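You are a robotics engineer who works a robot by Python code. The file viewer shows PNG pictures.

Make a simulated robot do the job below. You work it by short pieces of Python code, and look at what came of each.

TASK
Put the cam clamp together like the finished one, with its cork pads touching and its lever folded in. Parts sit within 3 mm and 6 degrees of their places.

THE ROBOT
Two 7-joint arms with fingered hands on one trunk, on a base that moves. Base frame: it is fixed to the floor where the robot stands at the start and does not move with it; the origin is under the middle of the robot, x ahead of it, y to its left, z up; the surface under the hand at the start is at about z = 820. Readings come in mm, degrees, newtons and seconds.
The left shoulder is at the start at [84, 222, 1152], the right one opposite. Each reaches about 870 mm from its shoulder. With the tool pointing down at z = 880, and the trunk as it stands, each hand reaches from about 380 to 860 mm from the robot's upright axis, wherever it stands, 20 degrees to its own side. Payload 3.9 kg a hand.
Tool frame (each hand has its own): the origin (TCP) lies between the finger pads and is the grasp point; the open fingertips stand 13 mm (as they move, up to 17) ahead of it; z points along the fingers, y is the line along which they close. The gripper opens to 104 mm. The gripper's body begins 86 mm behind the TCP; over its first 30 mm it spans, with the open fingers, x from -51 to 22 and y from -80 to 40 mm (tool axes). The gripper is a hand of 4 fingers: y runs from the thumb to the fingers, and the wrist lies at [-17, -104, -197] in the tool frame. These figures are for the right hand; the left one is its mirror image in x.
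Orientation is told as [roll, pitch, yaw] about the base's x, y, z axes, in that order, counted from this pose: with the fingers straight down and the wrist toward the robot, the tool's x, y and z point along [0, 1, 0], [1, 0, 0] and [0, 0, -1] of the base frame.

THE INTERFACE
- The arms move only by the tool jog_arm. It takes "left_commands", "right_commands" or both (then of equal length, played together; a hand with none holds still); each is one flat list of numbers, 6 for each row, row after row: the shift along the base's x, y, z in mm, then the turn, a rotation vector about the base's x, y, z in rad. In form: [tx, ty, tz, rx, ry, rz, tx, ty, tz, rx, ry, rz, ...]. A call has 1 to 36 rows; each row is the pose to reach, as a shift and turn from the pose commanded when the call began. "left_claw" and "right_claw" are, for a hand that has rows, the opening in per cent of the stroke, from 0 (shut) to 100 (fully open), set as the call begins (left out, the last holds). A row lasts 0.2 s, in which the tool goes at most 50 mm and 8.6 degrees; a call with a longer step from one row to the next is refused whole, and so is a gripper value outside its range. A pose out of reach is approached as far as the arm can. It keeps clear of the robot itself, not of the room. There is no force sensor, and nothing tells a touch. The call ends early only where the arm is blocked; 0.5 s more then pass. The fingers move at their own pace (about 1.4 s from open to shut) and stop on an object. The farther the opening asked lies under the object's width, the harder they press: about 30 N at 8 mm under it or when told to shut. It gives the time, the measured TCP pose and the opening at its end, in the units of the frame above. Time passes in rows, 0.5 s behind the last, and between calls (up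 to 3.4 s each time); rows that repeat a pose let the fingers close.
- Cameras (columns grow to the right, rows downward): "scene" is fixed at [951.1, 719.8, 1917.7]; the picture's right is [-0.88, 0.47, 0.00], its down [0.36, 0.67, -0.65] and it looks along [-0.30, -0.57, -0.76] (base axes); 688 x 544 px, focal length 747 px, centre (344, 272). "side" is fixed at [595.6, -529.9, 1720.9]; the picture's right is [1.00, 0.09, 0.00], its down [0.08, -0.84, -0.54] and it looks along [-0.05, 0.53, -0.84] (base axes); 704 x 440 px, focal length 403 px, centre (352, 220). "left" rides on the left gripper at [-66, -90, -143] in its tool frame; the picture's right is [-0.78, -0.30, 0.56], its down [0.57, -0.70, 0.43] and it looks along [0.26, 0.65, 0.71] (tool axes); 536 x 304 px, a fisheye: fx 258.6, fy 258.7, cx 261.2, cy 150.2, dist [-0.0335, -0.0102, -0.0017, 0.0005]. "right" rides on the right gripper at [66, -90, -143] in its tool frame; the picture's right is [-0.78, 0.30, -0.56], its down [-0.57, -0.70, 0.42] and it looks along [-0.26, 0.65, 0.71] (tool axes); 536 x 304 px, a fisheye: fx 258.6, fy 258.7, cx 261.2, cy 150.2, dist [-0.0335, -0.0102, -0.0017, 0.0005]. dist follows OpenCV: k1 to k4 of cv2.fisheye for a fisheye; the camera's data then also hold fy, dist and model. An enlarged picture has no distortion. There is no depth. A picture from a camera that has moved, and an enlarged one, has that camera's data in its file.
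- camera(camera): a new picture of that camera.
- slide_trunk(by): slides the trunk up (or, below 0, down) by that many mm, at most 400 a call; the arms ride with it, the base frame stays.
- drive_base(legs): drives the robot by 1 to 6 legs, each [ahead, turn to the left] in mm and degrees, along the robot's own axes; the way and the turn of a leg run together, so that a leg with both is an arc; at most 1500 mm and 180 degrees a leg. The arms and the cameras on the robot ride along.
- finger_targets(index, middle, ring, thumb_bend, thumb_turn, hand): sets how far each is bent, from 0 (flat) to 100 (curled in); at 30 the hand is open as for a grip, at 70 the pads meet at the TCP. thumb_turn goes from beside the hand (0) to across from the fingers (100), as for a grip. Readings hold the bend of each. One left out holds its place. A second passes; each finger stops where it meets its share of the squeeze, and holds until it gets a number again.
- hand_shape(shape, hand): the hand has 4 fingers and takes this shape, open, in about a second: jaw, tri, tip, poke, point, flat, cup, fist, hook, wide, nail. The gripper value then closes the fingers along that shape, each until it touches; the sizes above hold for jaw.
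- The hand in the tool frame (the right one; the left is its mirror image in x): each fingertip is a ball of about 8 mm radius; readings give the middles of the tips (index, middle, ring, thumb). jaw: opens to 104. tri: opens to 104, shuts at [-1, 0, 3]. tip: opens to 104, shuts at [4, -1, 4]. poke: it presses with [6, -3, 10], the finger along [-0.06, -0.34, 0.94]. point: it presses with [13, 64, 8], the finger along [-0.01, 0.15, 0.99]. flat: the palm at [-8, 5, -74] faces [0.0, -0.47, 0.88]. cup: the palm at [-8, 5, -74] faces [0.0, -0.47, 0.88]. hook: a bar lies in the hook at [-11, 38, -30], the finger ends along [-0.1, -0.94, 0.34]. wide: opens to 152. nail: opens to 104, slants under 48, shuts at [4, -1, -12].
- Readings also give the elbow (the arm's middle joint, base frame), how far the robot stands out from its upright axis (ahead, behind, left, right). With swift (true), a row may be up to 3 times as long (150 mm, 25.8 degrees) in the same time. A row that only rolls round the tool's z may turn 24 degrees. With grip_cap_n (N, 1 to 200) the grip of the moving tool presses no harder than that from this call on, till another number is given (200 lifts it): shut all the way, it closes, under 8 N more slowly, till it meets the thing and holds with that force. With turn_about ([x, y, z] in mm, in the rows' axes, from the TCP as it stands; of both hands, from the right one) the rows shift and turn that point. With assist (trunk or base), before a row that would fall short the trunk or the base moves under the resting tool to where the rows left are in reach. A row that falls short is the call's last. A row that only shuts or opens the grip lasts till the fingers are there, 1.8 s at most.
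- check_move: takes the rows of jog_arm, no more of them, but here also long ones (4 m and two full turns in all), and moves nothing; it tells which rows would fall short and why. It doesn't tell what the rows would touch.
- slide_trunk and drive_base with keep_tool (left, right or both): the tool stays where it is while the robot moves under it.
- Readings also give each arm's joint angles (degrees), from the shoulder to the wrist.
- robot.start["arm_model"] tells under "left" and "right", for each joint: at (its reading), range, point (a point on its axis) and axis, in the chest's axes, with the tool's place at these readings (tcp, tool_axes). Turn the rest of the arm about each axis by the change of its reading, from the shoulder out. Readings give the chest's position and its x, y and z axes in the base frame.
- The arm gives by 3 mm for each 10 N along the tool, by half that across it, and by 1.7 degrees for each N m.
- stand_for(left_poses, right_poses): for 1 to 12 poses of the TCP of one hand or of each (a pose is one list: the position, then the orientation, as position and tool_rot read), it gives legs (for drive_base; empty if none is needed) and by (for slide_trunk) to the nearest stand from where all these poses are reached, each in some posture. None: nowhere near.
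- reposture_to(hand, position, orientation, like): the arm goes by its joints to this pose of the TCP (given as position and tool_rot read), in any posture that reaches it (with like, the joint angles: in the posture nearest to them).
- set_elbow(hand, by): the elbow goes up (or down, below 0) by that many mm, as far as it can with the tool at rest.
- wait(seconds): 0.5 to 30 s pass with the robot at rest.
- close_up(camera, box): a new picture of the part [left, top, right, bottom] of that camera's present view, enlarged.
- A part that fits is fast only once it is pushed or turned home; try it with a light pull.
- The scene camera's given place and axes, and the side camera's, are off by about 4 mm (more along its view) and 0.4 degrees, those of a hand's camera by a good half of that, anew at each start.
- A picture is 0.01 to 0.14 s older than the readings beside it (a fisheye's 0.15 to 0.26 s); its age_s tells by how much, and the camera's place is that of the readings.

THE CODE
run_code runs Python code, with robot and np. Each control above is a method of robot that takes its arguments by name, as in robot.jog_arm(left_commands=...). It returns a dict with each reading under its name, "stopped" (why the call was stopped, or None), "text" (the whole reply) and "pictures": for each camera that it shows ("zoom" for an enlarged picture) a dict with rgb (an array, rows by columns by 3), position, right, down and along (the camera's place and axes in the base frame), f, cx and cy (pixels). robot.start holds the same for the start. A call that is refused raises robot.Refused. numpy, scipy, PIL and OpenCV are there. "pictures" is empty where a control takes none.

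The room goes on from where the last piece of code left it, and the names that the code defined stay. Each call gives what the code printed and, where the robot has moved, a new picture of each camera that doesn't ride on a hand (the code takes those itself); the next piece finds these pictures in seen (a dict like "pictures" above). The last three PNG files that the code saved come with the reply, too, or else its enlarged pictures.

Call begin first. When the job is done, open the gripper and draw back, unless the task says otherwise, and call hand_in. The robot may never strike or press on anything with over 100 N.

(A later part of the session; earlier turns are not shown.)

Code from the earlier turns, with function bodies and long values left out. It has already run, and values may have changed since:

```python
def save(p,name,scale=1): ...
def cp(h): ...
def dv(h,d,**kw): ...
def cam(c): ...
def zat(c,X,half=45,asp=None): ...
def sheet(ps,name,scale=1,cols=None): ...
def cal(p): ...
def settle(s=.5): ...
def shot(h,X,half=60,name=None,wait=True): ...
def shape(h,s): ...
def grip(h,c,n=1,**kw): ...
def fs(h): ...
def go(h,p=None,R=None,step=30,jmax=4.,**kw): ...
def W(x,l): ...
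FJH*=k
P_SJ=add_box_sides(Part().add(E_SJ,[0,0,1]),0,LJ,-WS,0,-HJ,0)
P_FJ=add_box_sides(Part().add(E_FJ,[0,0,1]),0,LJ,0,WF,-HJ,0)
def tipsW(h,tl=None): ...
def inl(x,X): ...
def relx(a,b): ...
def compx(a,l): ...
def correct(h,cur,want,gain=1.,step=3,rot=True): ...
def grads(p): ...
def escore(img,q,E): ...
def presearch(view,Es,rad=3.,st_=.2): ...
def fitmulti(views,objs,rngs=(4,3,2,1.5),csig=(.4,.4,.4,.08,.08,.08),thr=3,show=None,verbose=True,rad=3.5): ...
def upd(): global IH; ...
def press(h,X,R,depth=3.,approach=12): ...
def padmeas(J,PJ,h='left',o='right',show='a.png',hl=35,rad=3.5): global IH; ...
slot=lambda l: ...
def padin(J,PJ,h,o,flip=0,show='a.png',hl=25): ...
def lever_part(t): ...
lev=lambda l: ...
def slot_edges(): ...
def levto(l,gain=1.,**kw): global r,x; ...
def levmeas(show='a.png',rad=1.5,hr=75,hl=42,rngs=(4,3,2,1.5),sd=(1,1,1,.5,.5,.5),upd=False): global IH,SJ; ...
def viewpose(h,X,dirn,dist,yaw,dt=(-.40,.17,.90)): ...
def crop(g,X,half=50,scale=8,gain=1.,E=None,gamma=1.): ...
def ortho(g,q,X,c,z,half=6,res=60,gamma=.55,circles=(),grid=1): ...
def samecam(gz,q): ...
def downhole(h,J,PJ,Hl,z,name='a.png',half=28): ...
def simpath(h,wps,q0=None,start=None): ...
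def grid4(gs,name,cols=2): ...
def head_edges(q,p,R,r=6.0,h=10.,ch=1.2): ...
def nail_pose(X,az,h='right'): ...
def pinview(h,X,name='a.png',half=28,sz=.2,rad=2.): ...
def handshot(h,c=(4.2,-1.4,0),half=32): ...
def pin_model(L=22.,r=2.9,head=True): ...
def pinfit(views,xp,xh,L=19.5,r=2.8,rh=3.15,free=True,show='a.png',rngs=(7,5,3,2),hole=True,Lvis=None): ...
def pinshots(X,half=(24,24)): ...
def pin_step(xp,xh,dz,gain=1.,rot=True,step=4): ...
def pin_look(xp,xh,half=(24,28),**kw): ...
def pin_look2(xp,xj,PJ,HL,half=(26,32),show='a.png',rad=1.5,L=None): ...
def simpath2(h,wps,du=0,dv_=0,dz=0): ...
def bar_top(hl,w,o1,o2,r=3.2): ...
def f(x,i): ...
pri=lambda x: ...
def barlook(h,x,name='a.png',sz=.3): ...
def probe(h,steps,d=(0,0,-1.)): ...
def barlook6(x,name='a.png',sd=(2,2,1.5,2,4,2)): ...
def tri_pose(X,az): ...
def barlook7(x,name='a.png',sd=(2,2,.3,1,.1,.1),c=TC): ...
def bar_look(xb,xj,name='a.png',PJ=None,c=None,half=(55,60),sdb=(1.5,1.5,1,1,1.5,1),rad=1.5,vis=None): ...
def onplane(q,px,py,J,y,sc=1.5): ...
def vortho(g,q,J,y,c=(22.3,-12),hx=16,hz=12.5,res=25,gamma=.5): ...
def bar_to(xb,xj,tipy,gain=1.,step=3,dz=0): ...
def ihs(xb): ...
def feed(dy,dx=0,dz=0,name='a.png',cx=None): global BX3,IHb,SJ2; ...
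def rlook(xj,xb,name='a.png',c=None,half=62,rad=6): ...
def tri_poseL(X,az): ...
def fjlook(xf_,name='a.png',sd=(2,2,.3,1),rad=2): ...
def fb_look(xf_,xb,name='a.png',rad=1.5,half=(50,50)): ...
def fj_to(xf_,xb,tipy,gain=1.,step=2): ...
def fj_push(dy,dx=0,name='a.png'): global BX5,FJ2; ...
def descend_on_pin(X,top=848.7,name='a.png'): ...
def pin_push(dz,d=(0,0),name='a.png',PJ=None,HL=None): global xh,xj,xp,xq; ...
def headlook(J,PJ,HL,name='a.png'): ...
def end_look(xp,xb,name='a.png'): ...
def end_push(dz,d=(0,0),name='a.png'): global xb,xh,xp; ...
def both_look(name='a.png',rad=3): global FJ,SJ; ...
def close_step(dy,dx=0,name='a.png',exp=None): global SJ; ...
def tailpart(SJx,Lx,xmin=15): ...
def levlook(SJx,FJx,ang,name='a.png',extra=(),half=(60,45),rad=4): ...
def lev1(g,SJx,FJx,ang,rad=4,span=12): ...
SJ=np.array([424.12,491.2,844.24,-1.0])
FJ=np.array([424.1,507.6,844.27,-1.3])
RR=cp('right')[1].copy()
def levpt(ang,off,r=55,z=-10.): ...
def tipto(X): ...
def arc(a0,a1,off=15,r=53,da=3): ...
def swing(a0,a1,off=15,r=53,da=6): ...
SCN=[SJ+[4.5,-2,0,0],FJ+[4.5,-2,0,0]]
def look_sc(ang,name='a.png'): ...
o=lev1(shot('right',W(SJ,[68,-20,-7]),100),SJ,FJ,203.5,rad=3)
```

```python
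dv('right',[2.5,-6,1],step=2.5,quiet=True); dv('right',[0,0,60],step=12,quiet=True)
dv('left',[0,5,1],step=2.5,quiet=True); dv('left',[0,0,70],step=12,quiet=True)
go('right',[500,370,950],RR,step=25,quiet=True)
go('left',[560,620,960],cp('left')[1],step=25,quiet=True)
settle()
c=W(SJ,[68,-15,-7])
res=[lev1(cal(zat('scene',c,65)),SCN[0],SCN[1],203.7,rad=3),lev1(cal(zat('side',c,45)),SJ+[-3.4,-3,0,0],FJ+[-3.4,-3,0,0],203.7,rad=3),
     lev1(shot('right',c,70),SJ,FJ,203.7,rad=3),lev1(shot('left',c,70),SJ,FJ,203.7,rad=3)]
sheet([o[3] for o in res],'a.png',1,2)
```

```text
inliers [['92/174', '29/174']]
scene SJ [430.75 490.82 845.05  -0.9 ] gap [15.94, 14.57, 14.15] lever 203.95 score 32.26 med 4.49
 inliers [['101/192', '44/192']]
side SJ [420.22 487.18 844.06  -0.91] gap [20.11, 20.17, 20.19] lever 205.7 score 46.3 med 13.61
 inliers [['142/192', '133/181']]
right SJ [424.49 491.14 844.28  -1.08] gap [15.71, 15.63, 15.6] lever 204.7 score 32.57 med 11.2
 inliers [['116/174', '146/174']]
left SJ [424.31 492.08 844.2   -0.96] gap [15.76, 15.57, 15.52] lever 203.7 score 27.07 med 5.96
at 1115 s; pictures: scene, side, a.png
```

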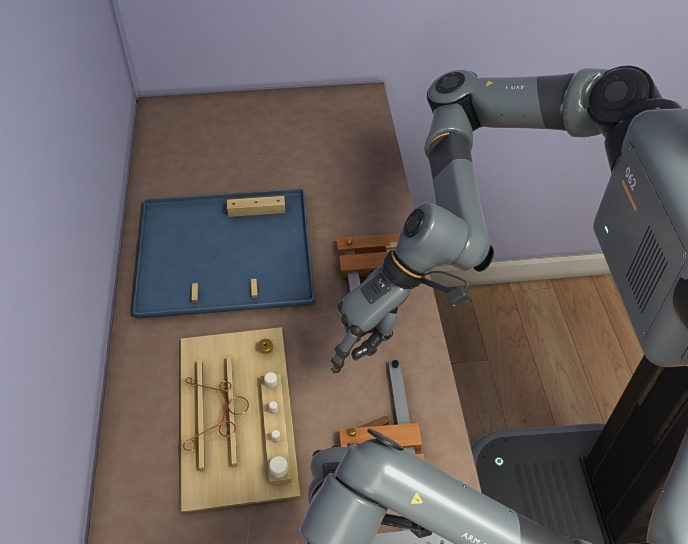

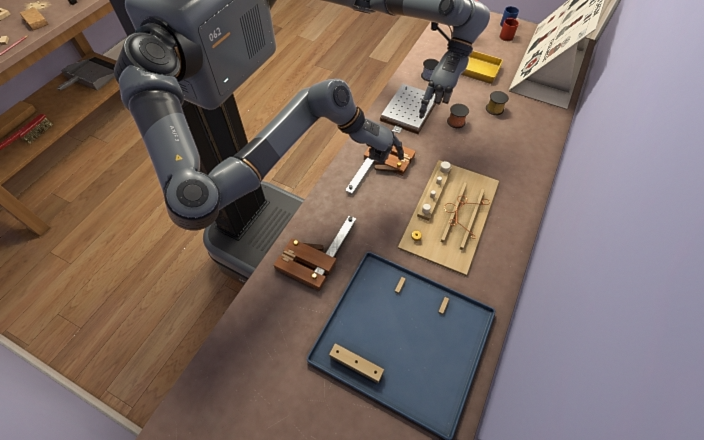

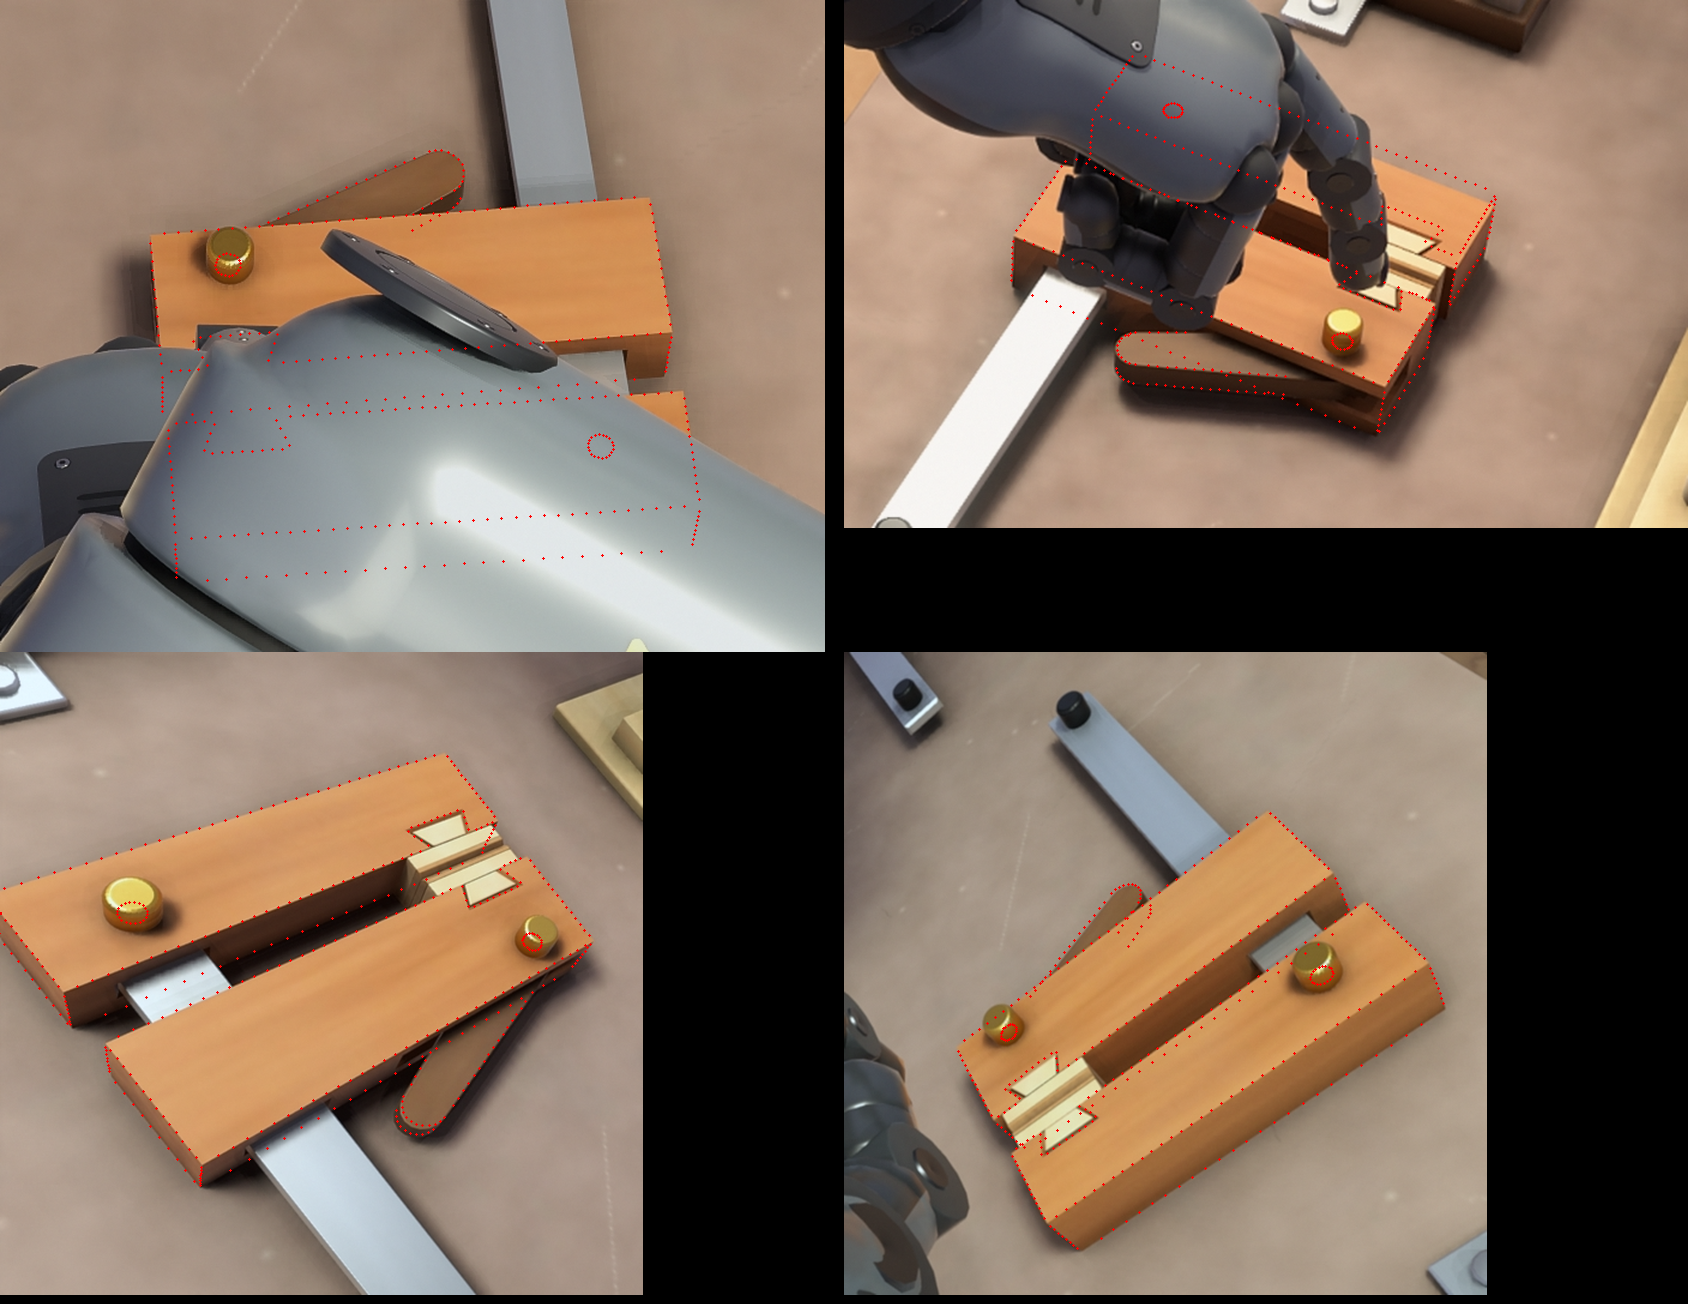

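```python
SJ,FJ=res[2][0],res[2][1]
pc=W(FJ,[111,-8,-4])
gs=[shot('right',pc,20),shot('left',pc,20),shot('right',W(FJ,[22,15,3]),18),shot('right',W(SJ,[108,-28,3]),14),shot('left',[444,330,838],14),shot('left',[493,240,838],12)]
sheet(gs,'a.png',1,3)
```

```text
at 1118 s; pictures: scene, side, a.png
```

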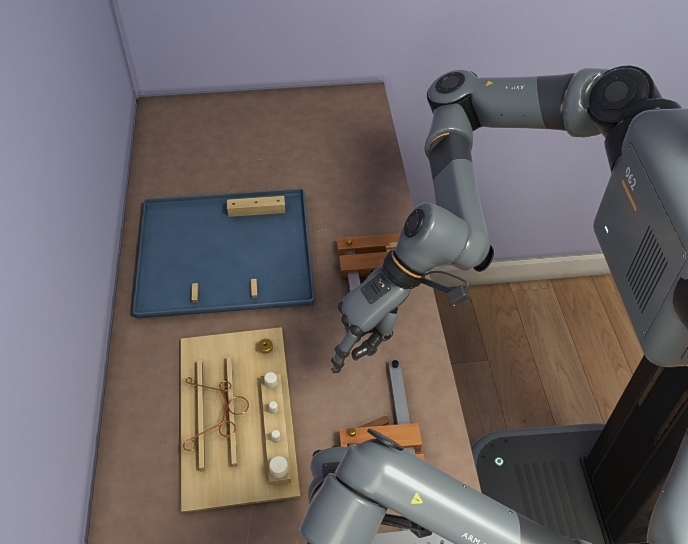

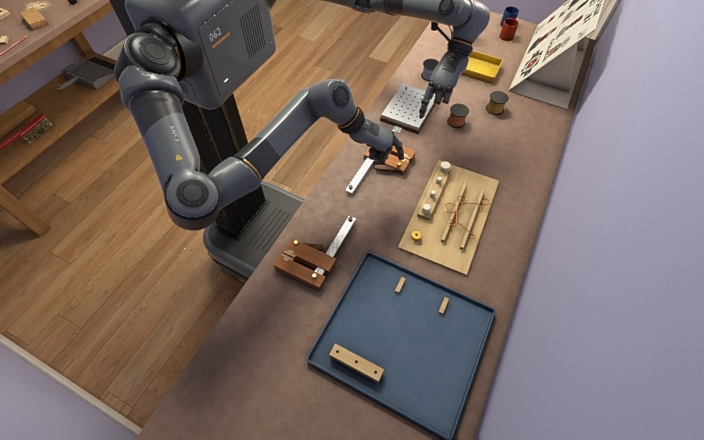

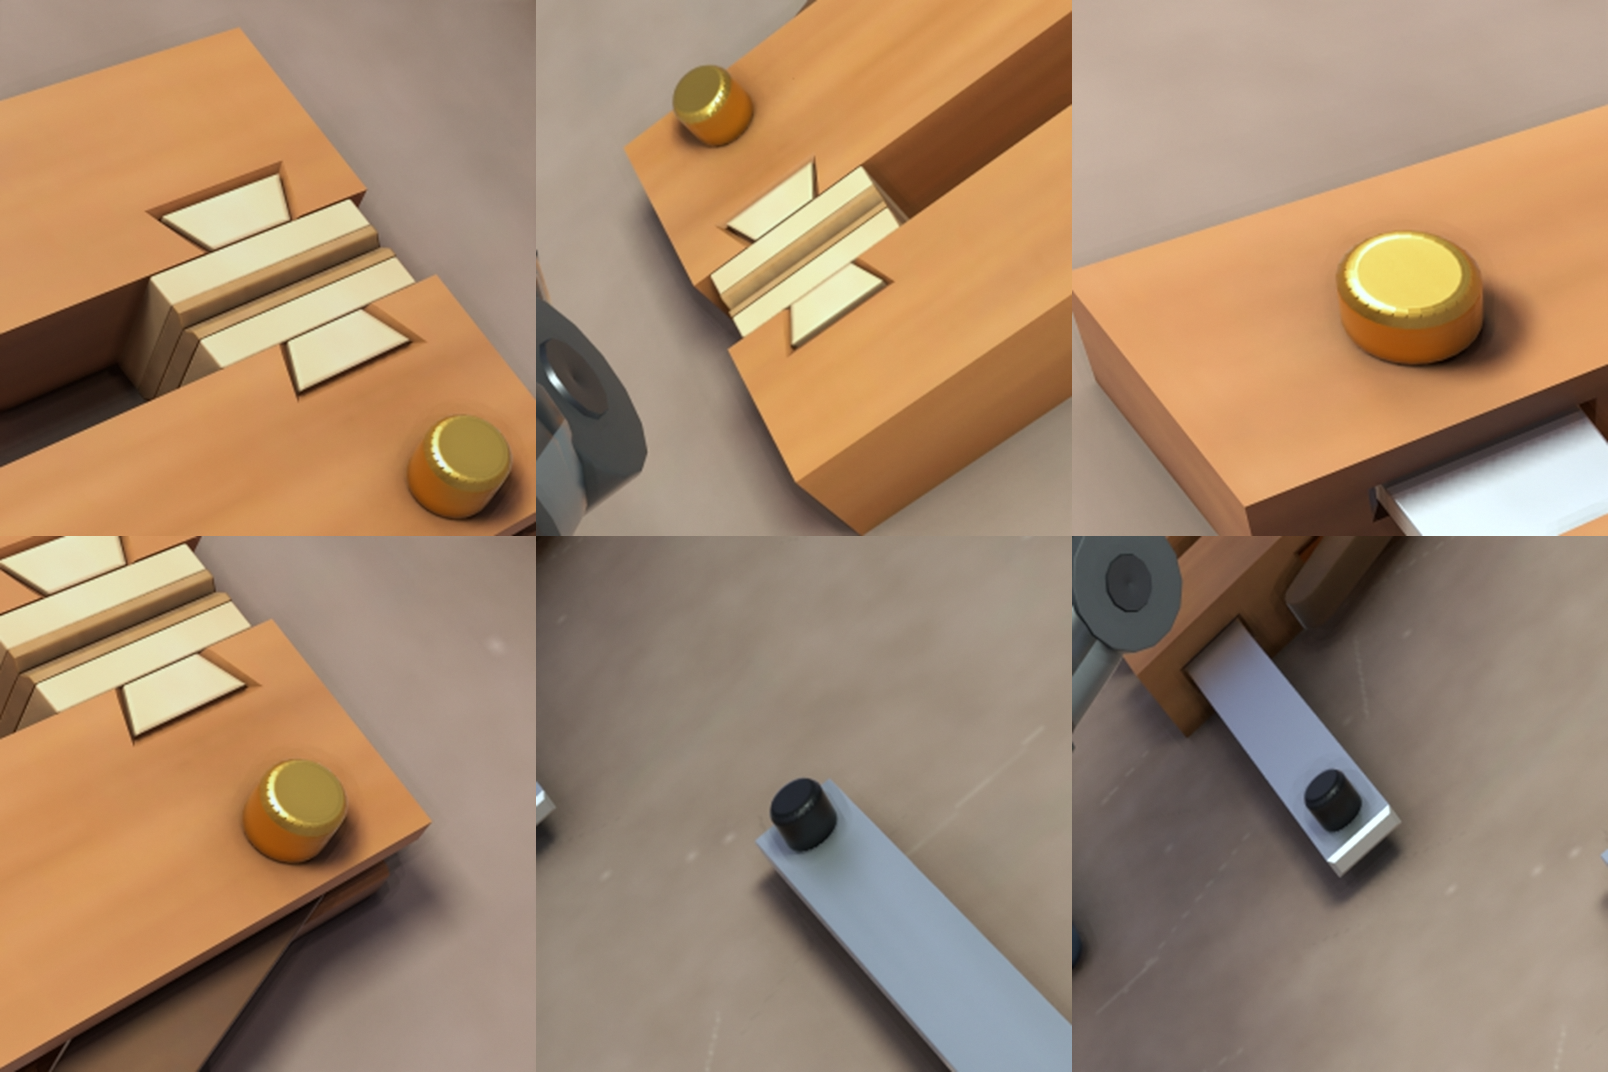

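```python
try:
    print('pin 2'); headlook(FJ,P_FJ,FJH if 'FJH' in globals() else [22.25,14.5,0],'b.png')
    print('pin 1'); headlook(SJ,P_SJ,[108,-27.8,0],'c.png')
except Exception as e: print(e)
go('left',[520,690,1000],cp('left')[1],step=25,quiet=True)
g=cal(cam('right')); l=inl(FJ,g['position']); print('cam in FJ',l)
go('right',cp('right')[0]+[0,-7.8-l[1],-30],RR,step=15,quiet=True); settle()
g=shot('right',pc,14); print(inl(FJ,g['position'])); save(g,'a.png',1.6)
```

```text
pin 2
 inliers [['84/106', '25/38'], ['92/109', '28/38']]
[424.59 507.48 844.2   -1.08] [447.04 520.04 843.4   -0.  ] [22.21 12.98 -0.8 ]
pin 1
 inliers [['56/97', '23/38'], ['65/115', '28/38']]
[424.34 491.87 844.68  -0.98] [531.53 462.03 843.96   0.  ] [107.69 -28.    -0.73]
cam in FJ [ -35.05 -106.65  249.4 ]
[-34.68  -6.06 223.25]
at 1123 s; pictures: scene, side, b.png, c.png, a.png
```

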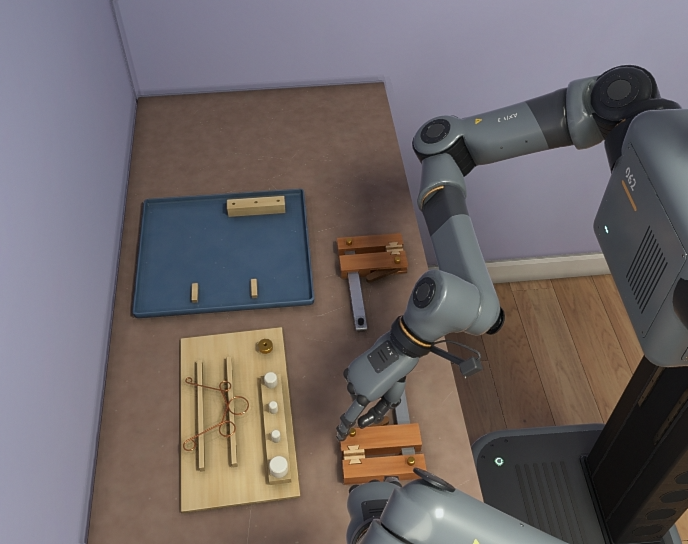

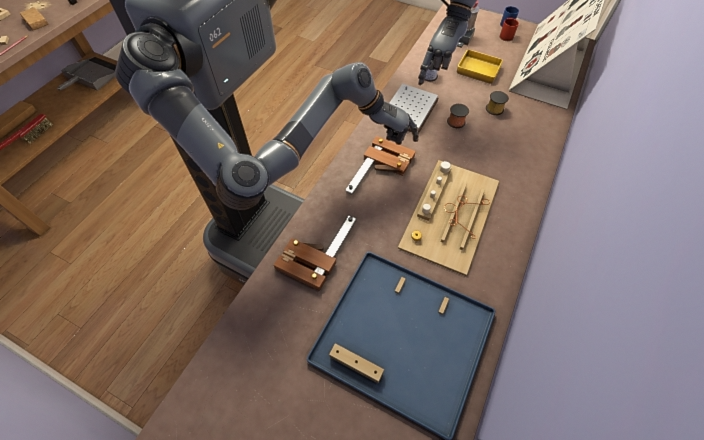

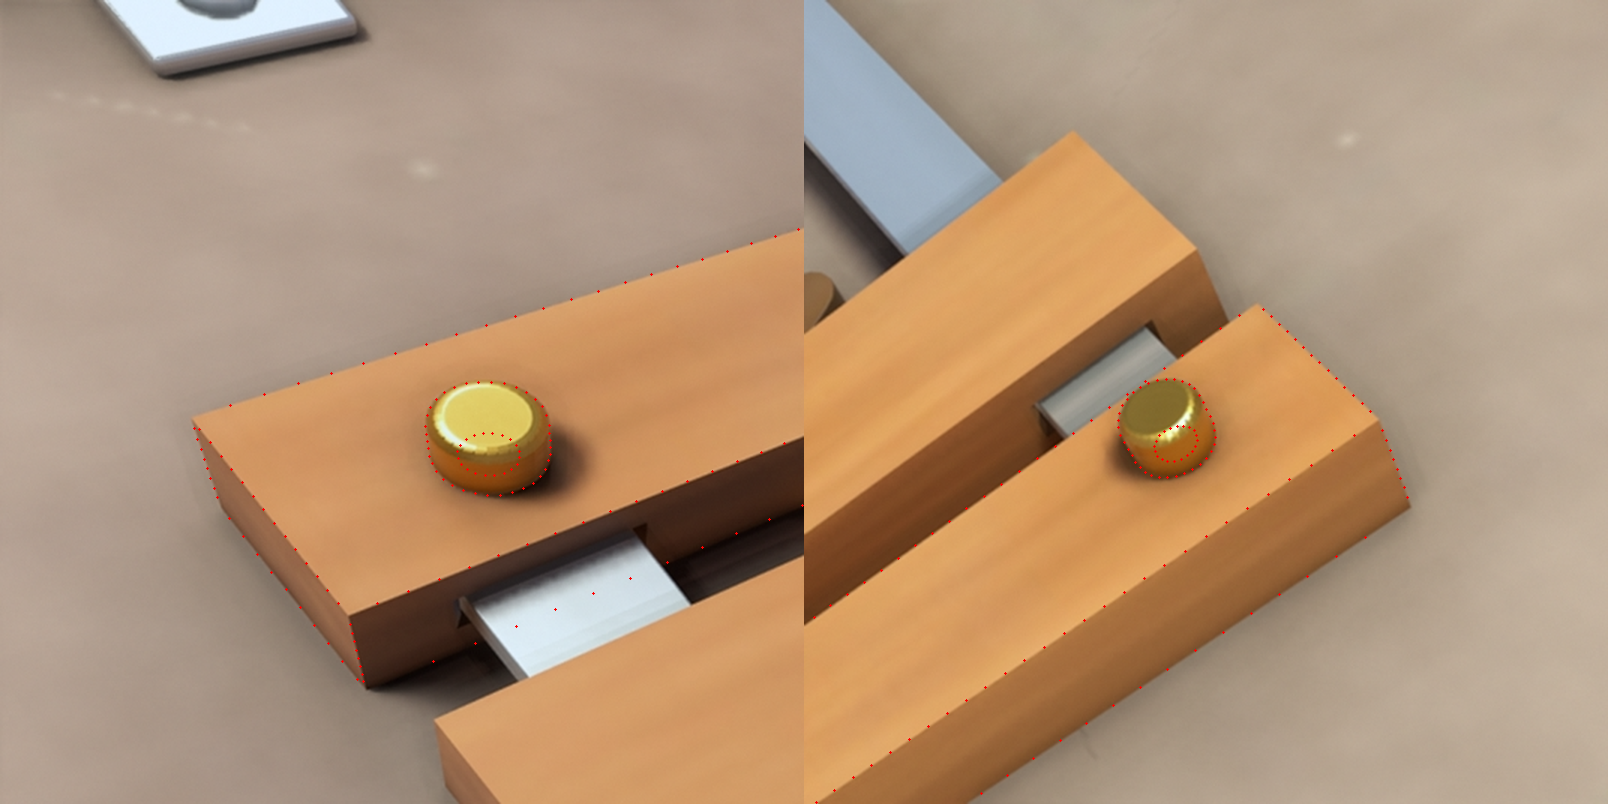

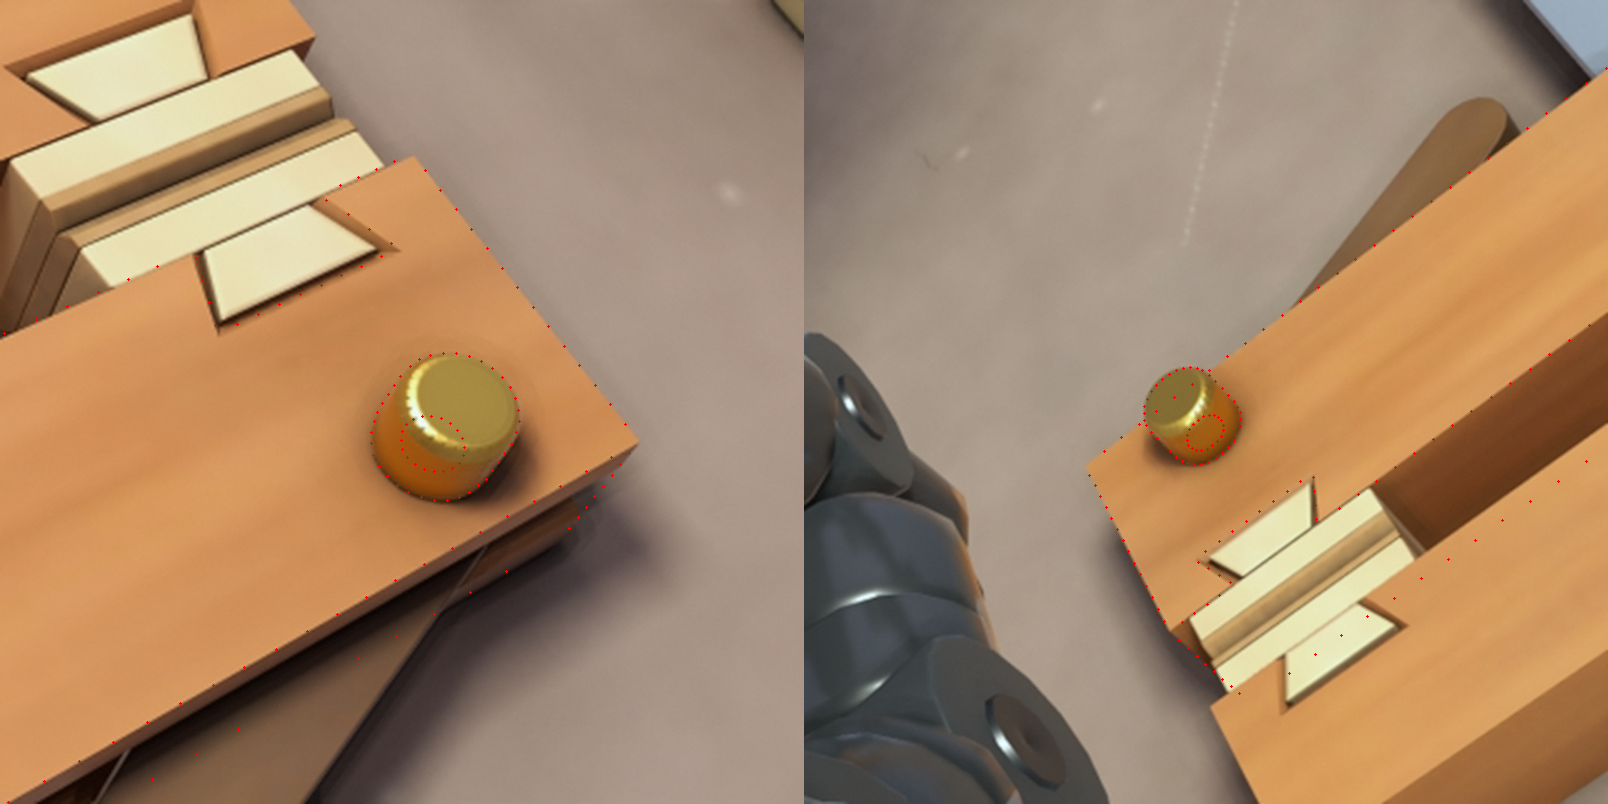

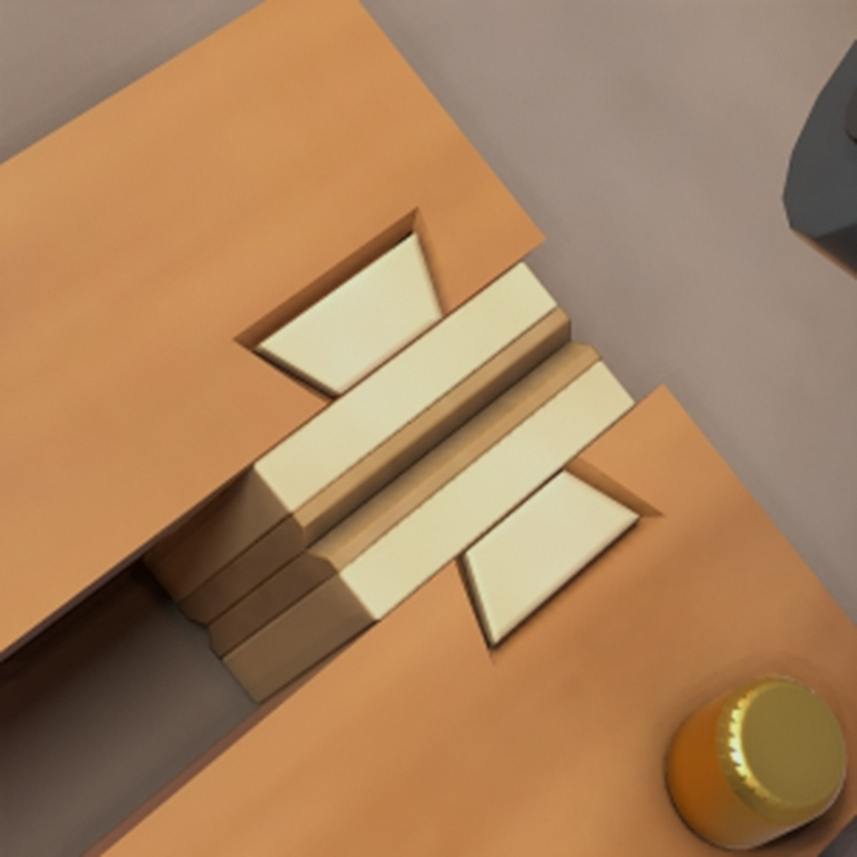

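```python
go('right',cp('right')[0]+[0,0,90],RR,step=25,quiet=True)
go('right',[440,230,1030],RR,step=25,quiet=True)
go('left',[470,760,1040],cp('left')[1],step=25,quiet=True)
shape('right','jaw'); shape('left','jaw'); grip('right',100); grip('left',100); robot.wait(seconds=3)
fs('right'); fs('left')
c=W(SJ,[68,-15,-7])
r1=lev1(cal(zat('scene',c,65)),SCN[0],SCN[1],203.7,rad=3); r2=lev1(cal(zat('side',c,45)),SJ+[-3.4,-3,0,0],FJ+[-3.4,-3,0,0],203.7,rad=3)
sheet([zat('scene',[480,430,835],95),zat('side',[475,440,835],65),zat('scene',[455,130,835],95),zat('side',[455,130,835],65)],'a.png',1,2)
```

```text
right jaw w 101.8 bend [31.0, 30.0, 30.0, 34.0, 97.0] tips [[11.7, 59.0, 3.2], [-11.3, 58.5, 4.0], [-35.3, 58.6, 1.3], [0.6, -59.3, 1.2]]
left jaw w 101.3 bend [31.0, 30.0, 30.0, 30.0, 98.0] tips [[-12.3, 59.2, 2.6], [10.5, 60.1, 3.2], [35.4, 59.6, 0.0], [0.1, -60.2, 0.8]]
 inliers [['133/174', '151/174']]
scene SJ [430.26 490.14 844.94  -0.92] gap [16.15, 16.02, 15.98] lever 203.95 score 32.4 med 4.52
 inliers [['137/192', '130/192']]
side SJ [420.02 488.61 844.2   -0.85] gap [15.63, 15.5, 15.46] lever 205.7 score 46.5 med 13.48
at 1138 s; pictures: scene, side, a.png
```

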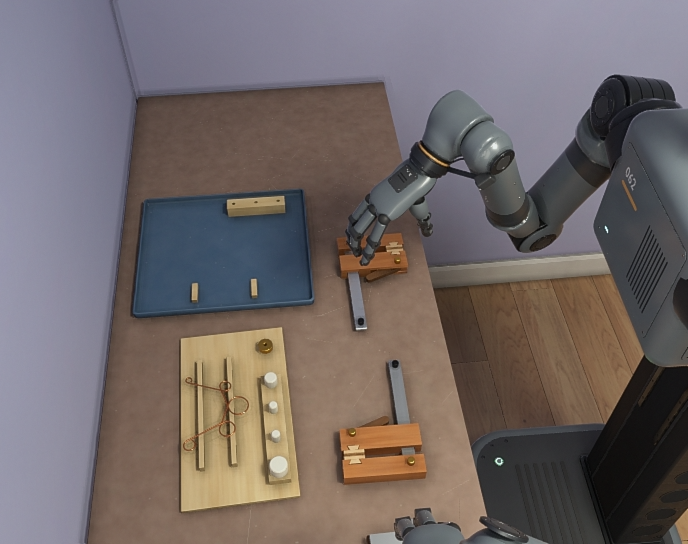

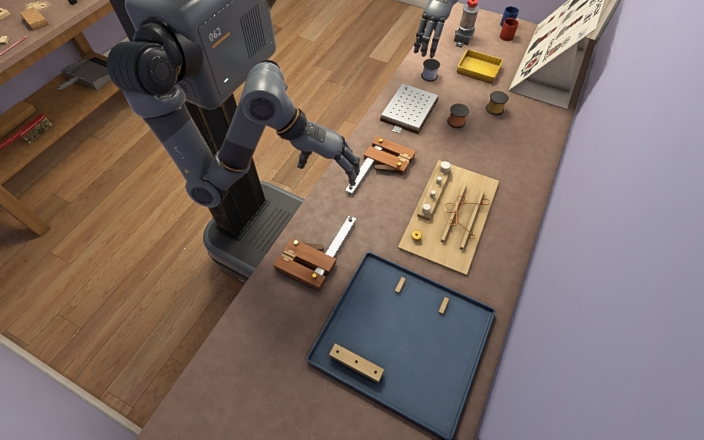

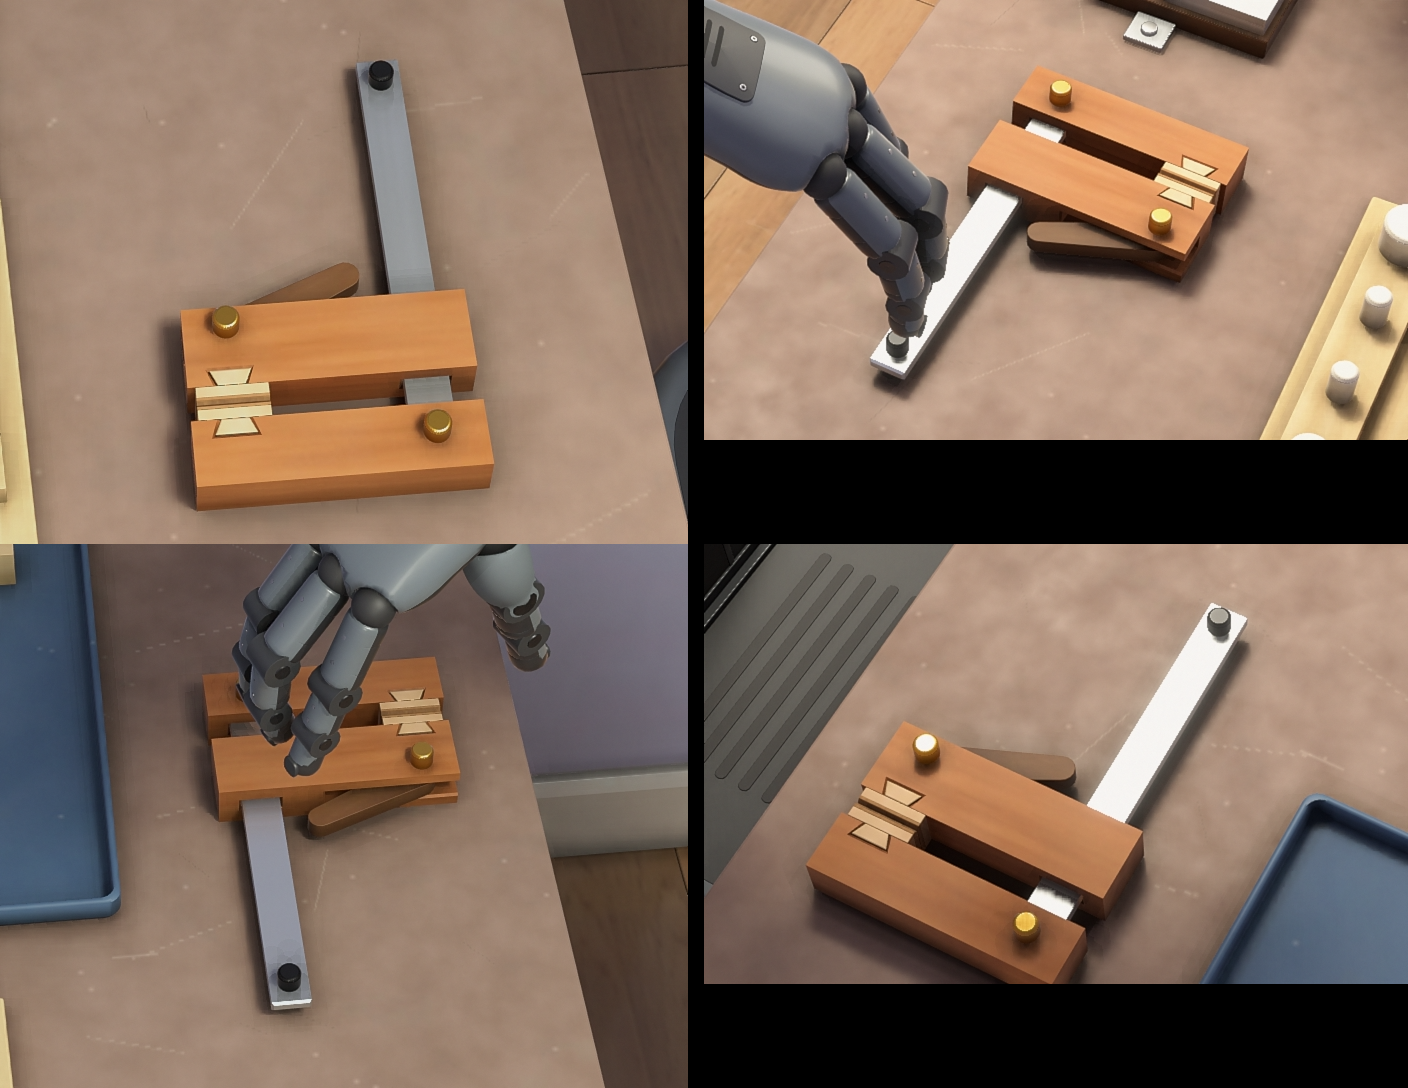

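Request:
hand_in()

```text
Handed in.
```

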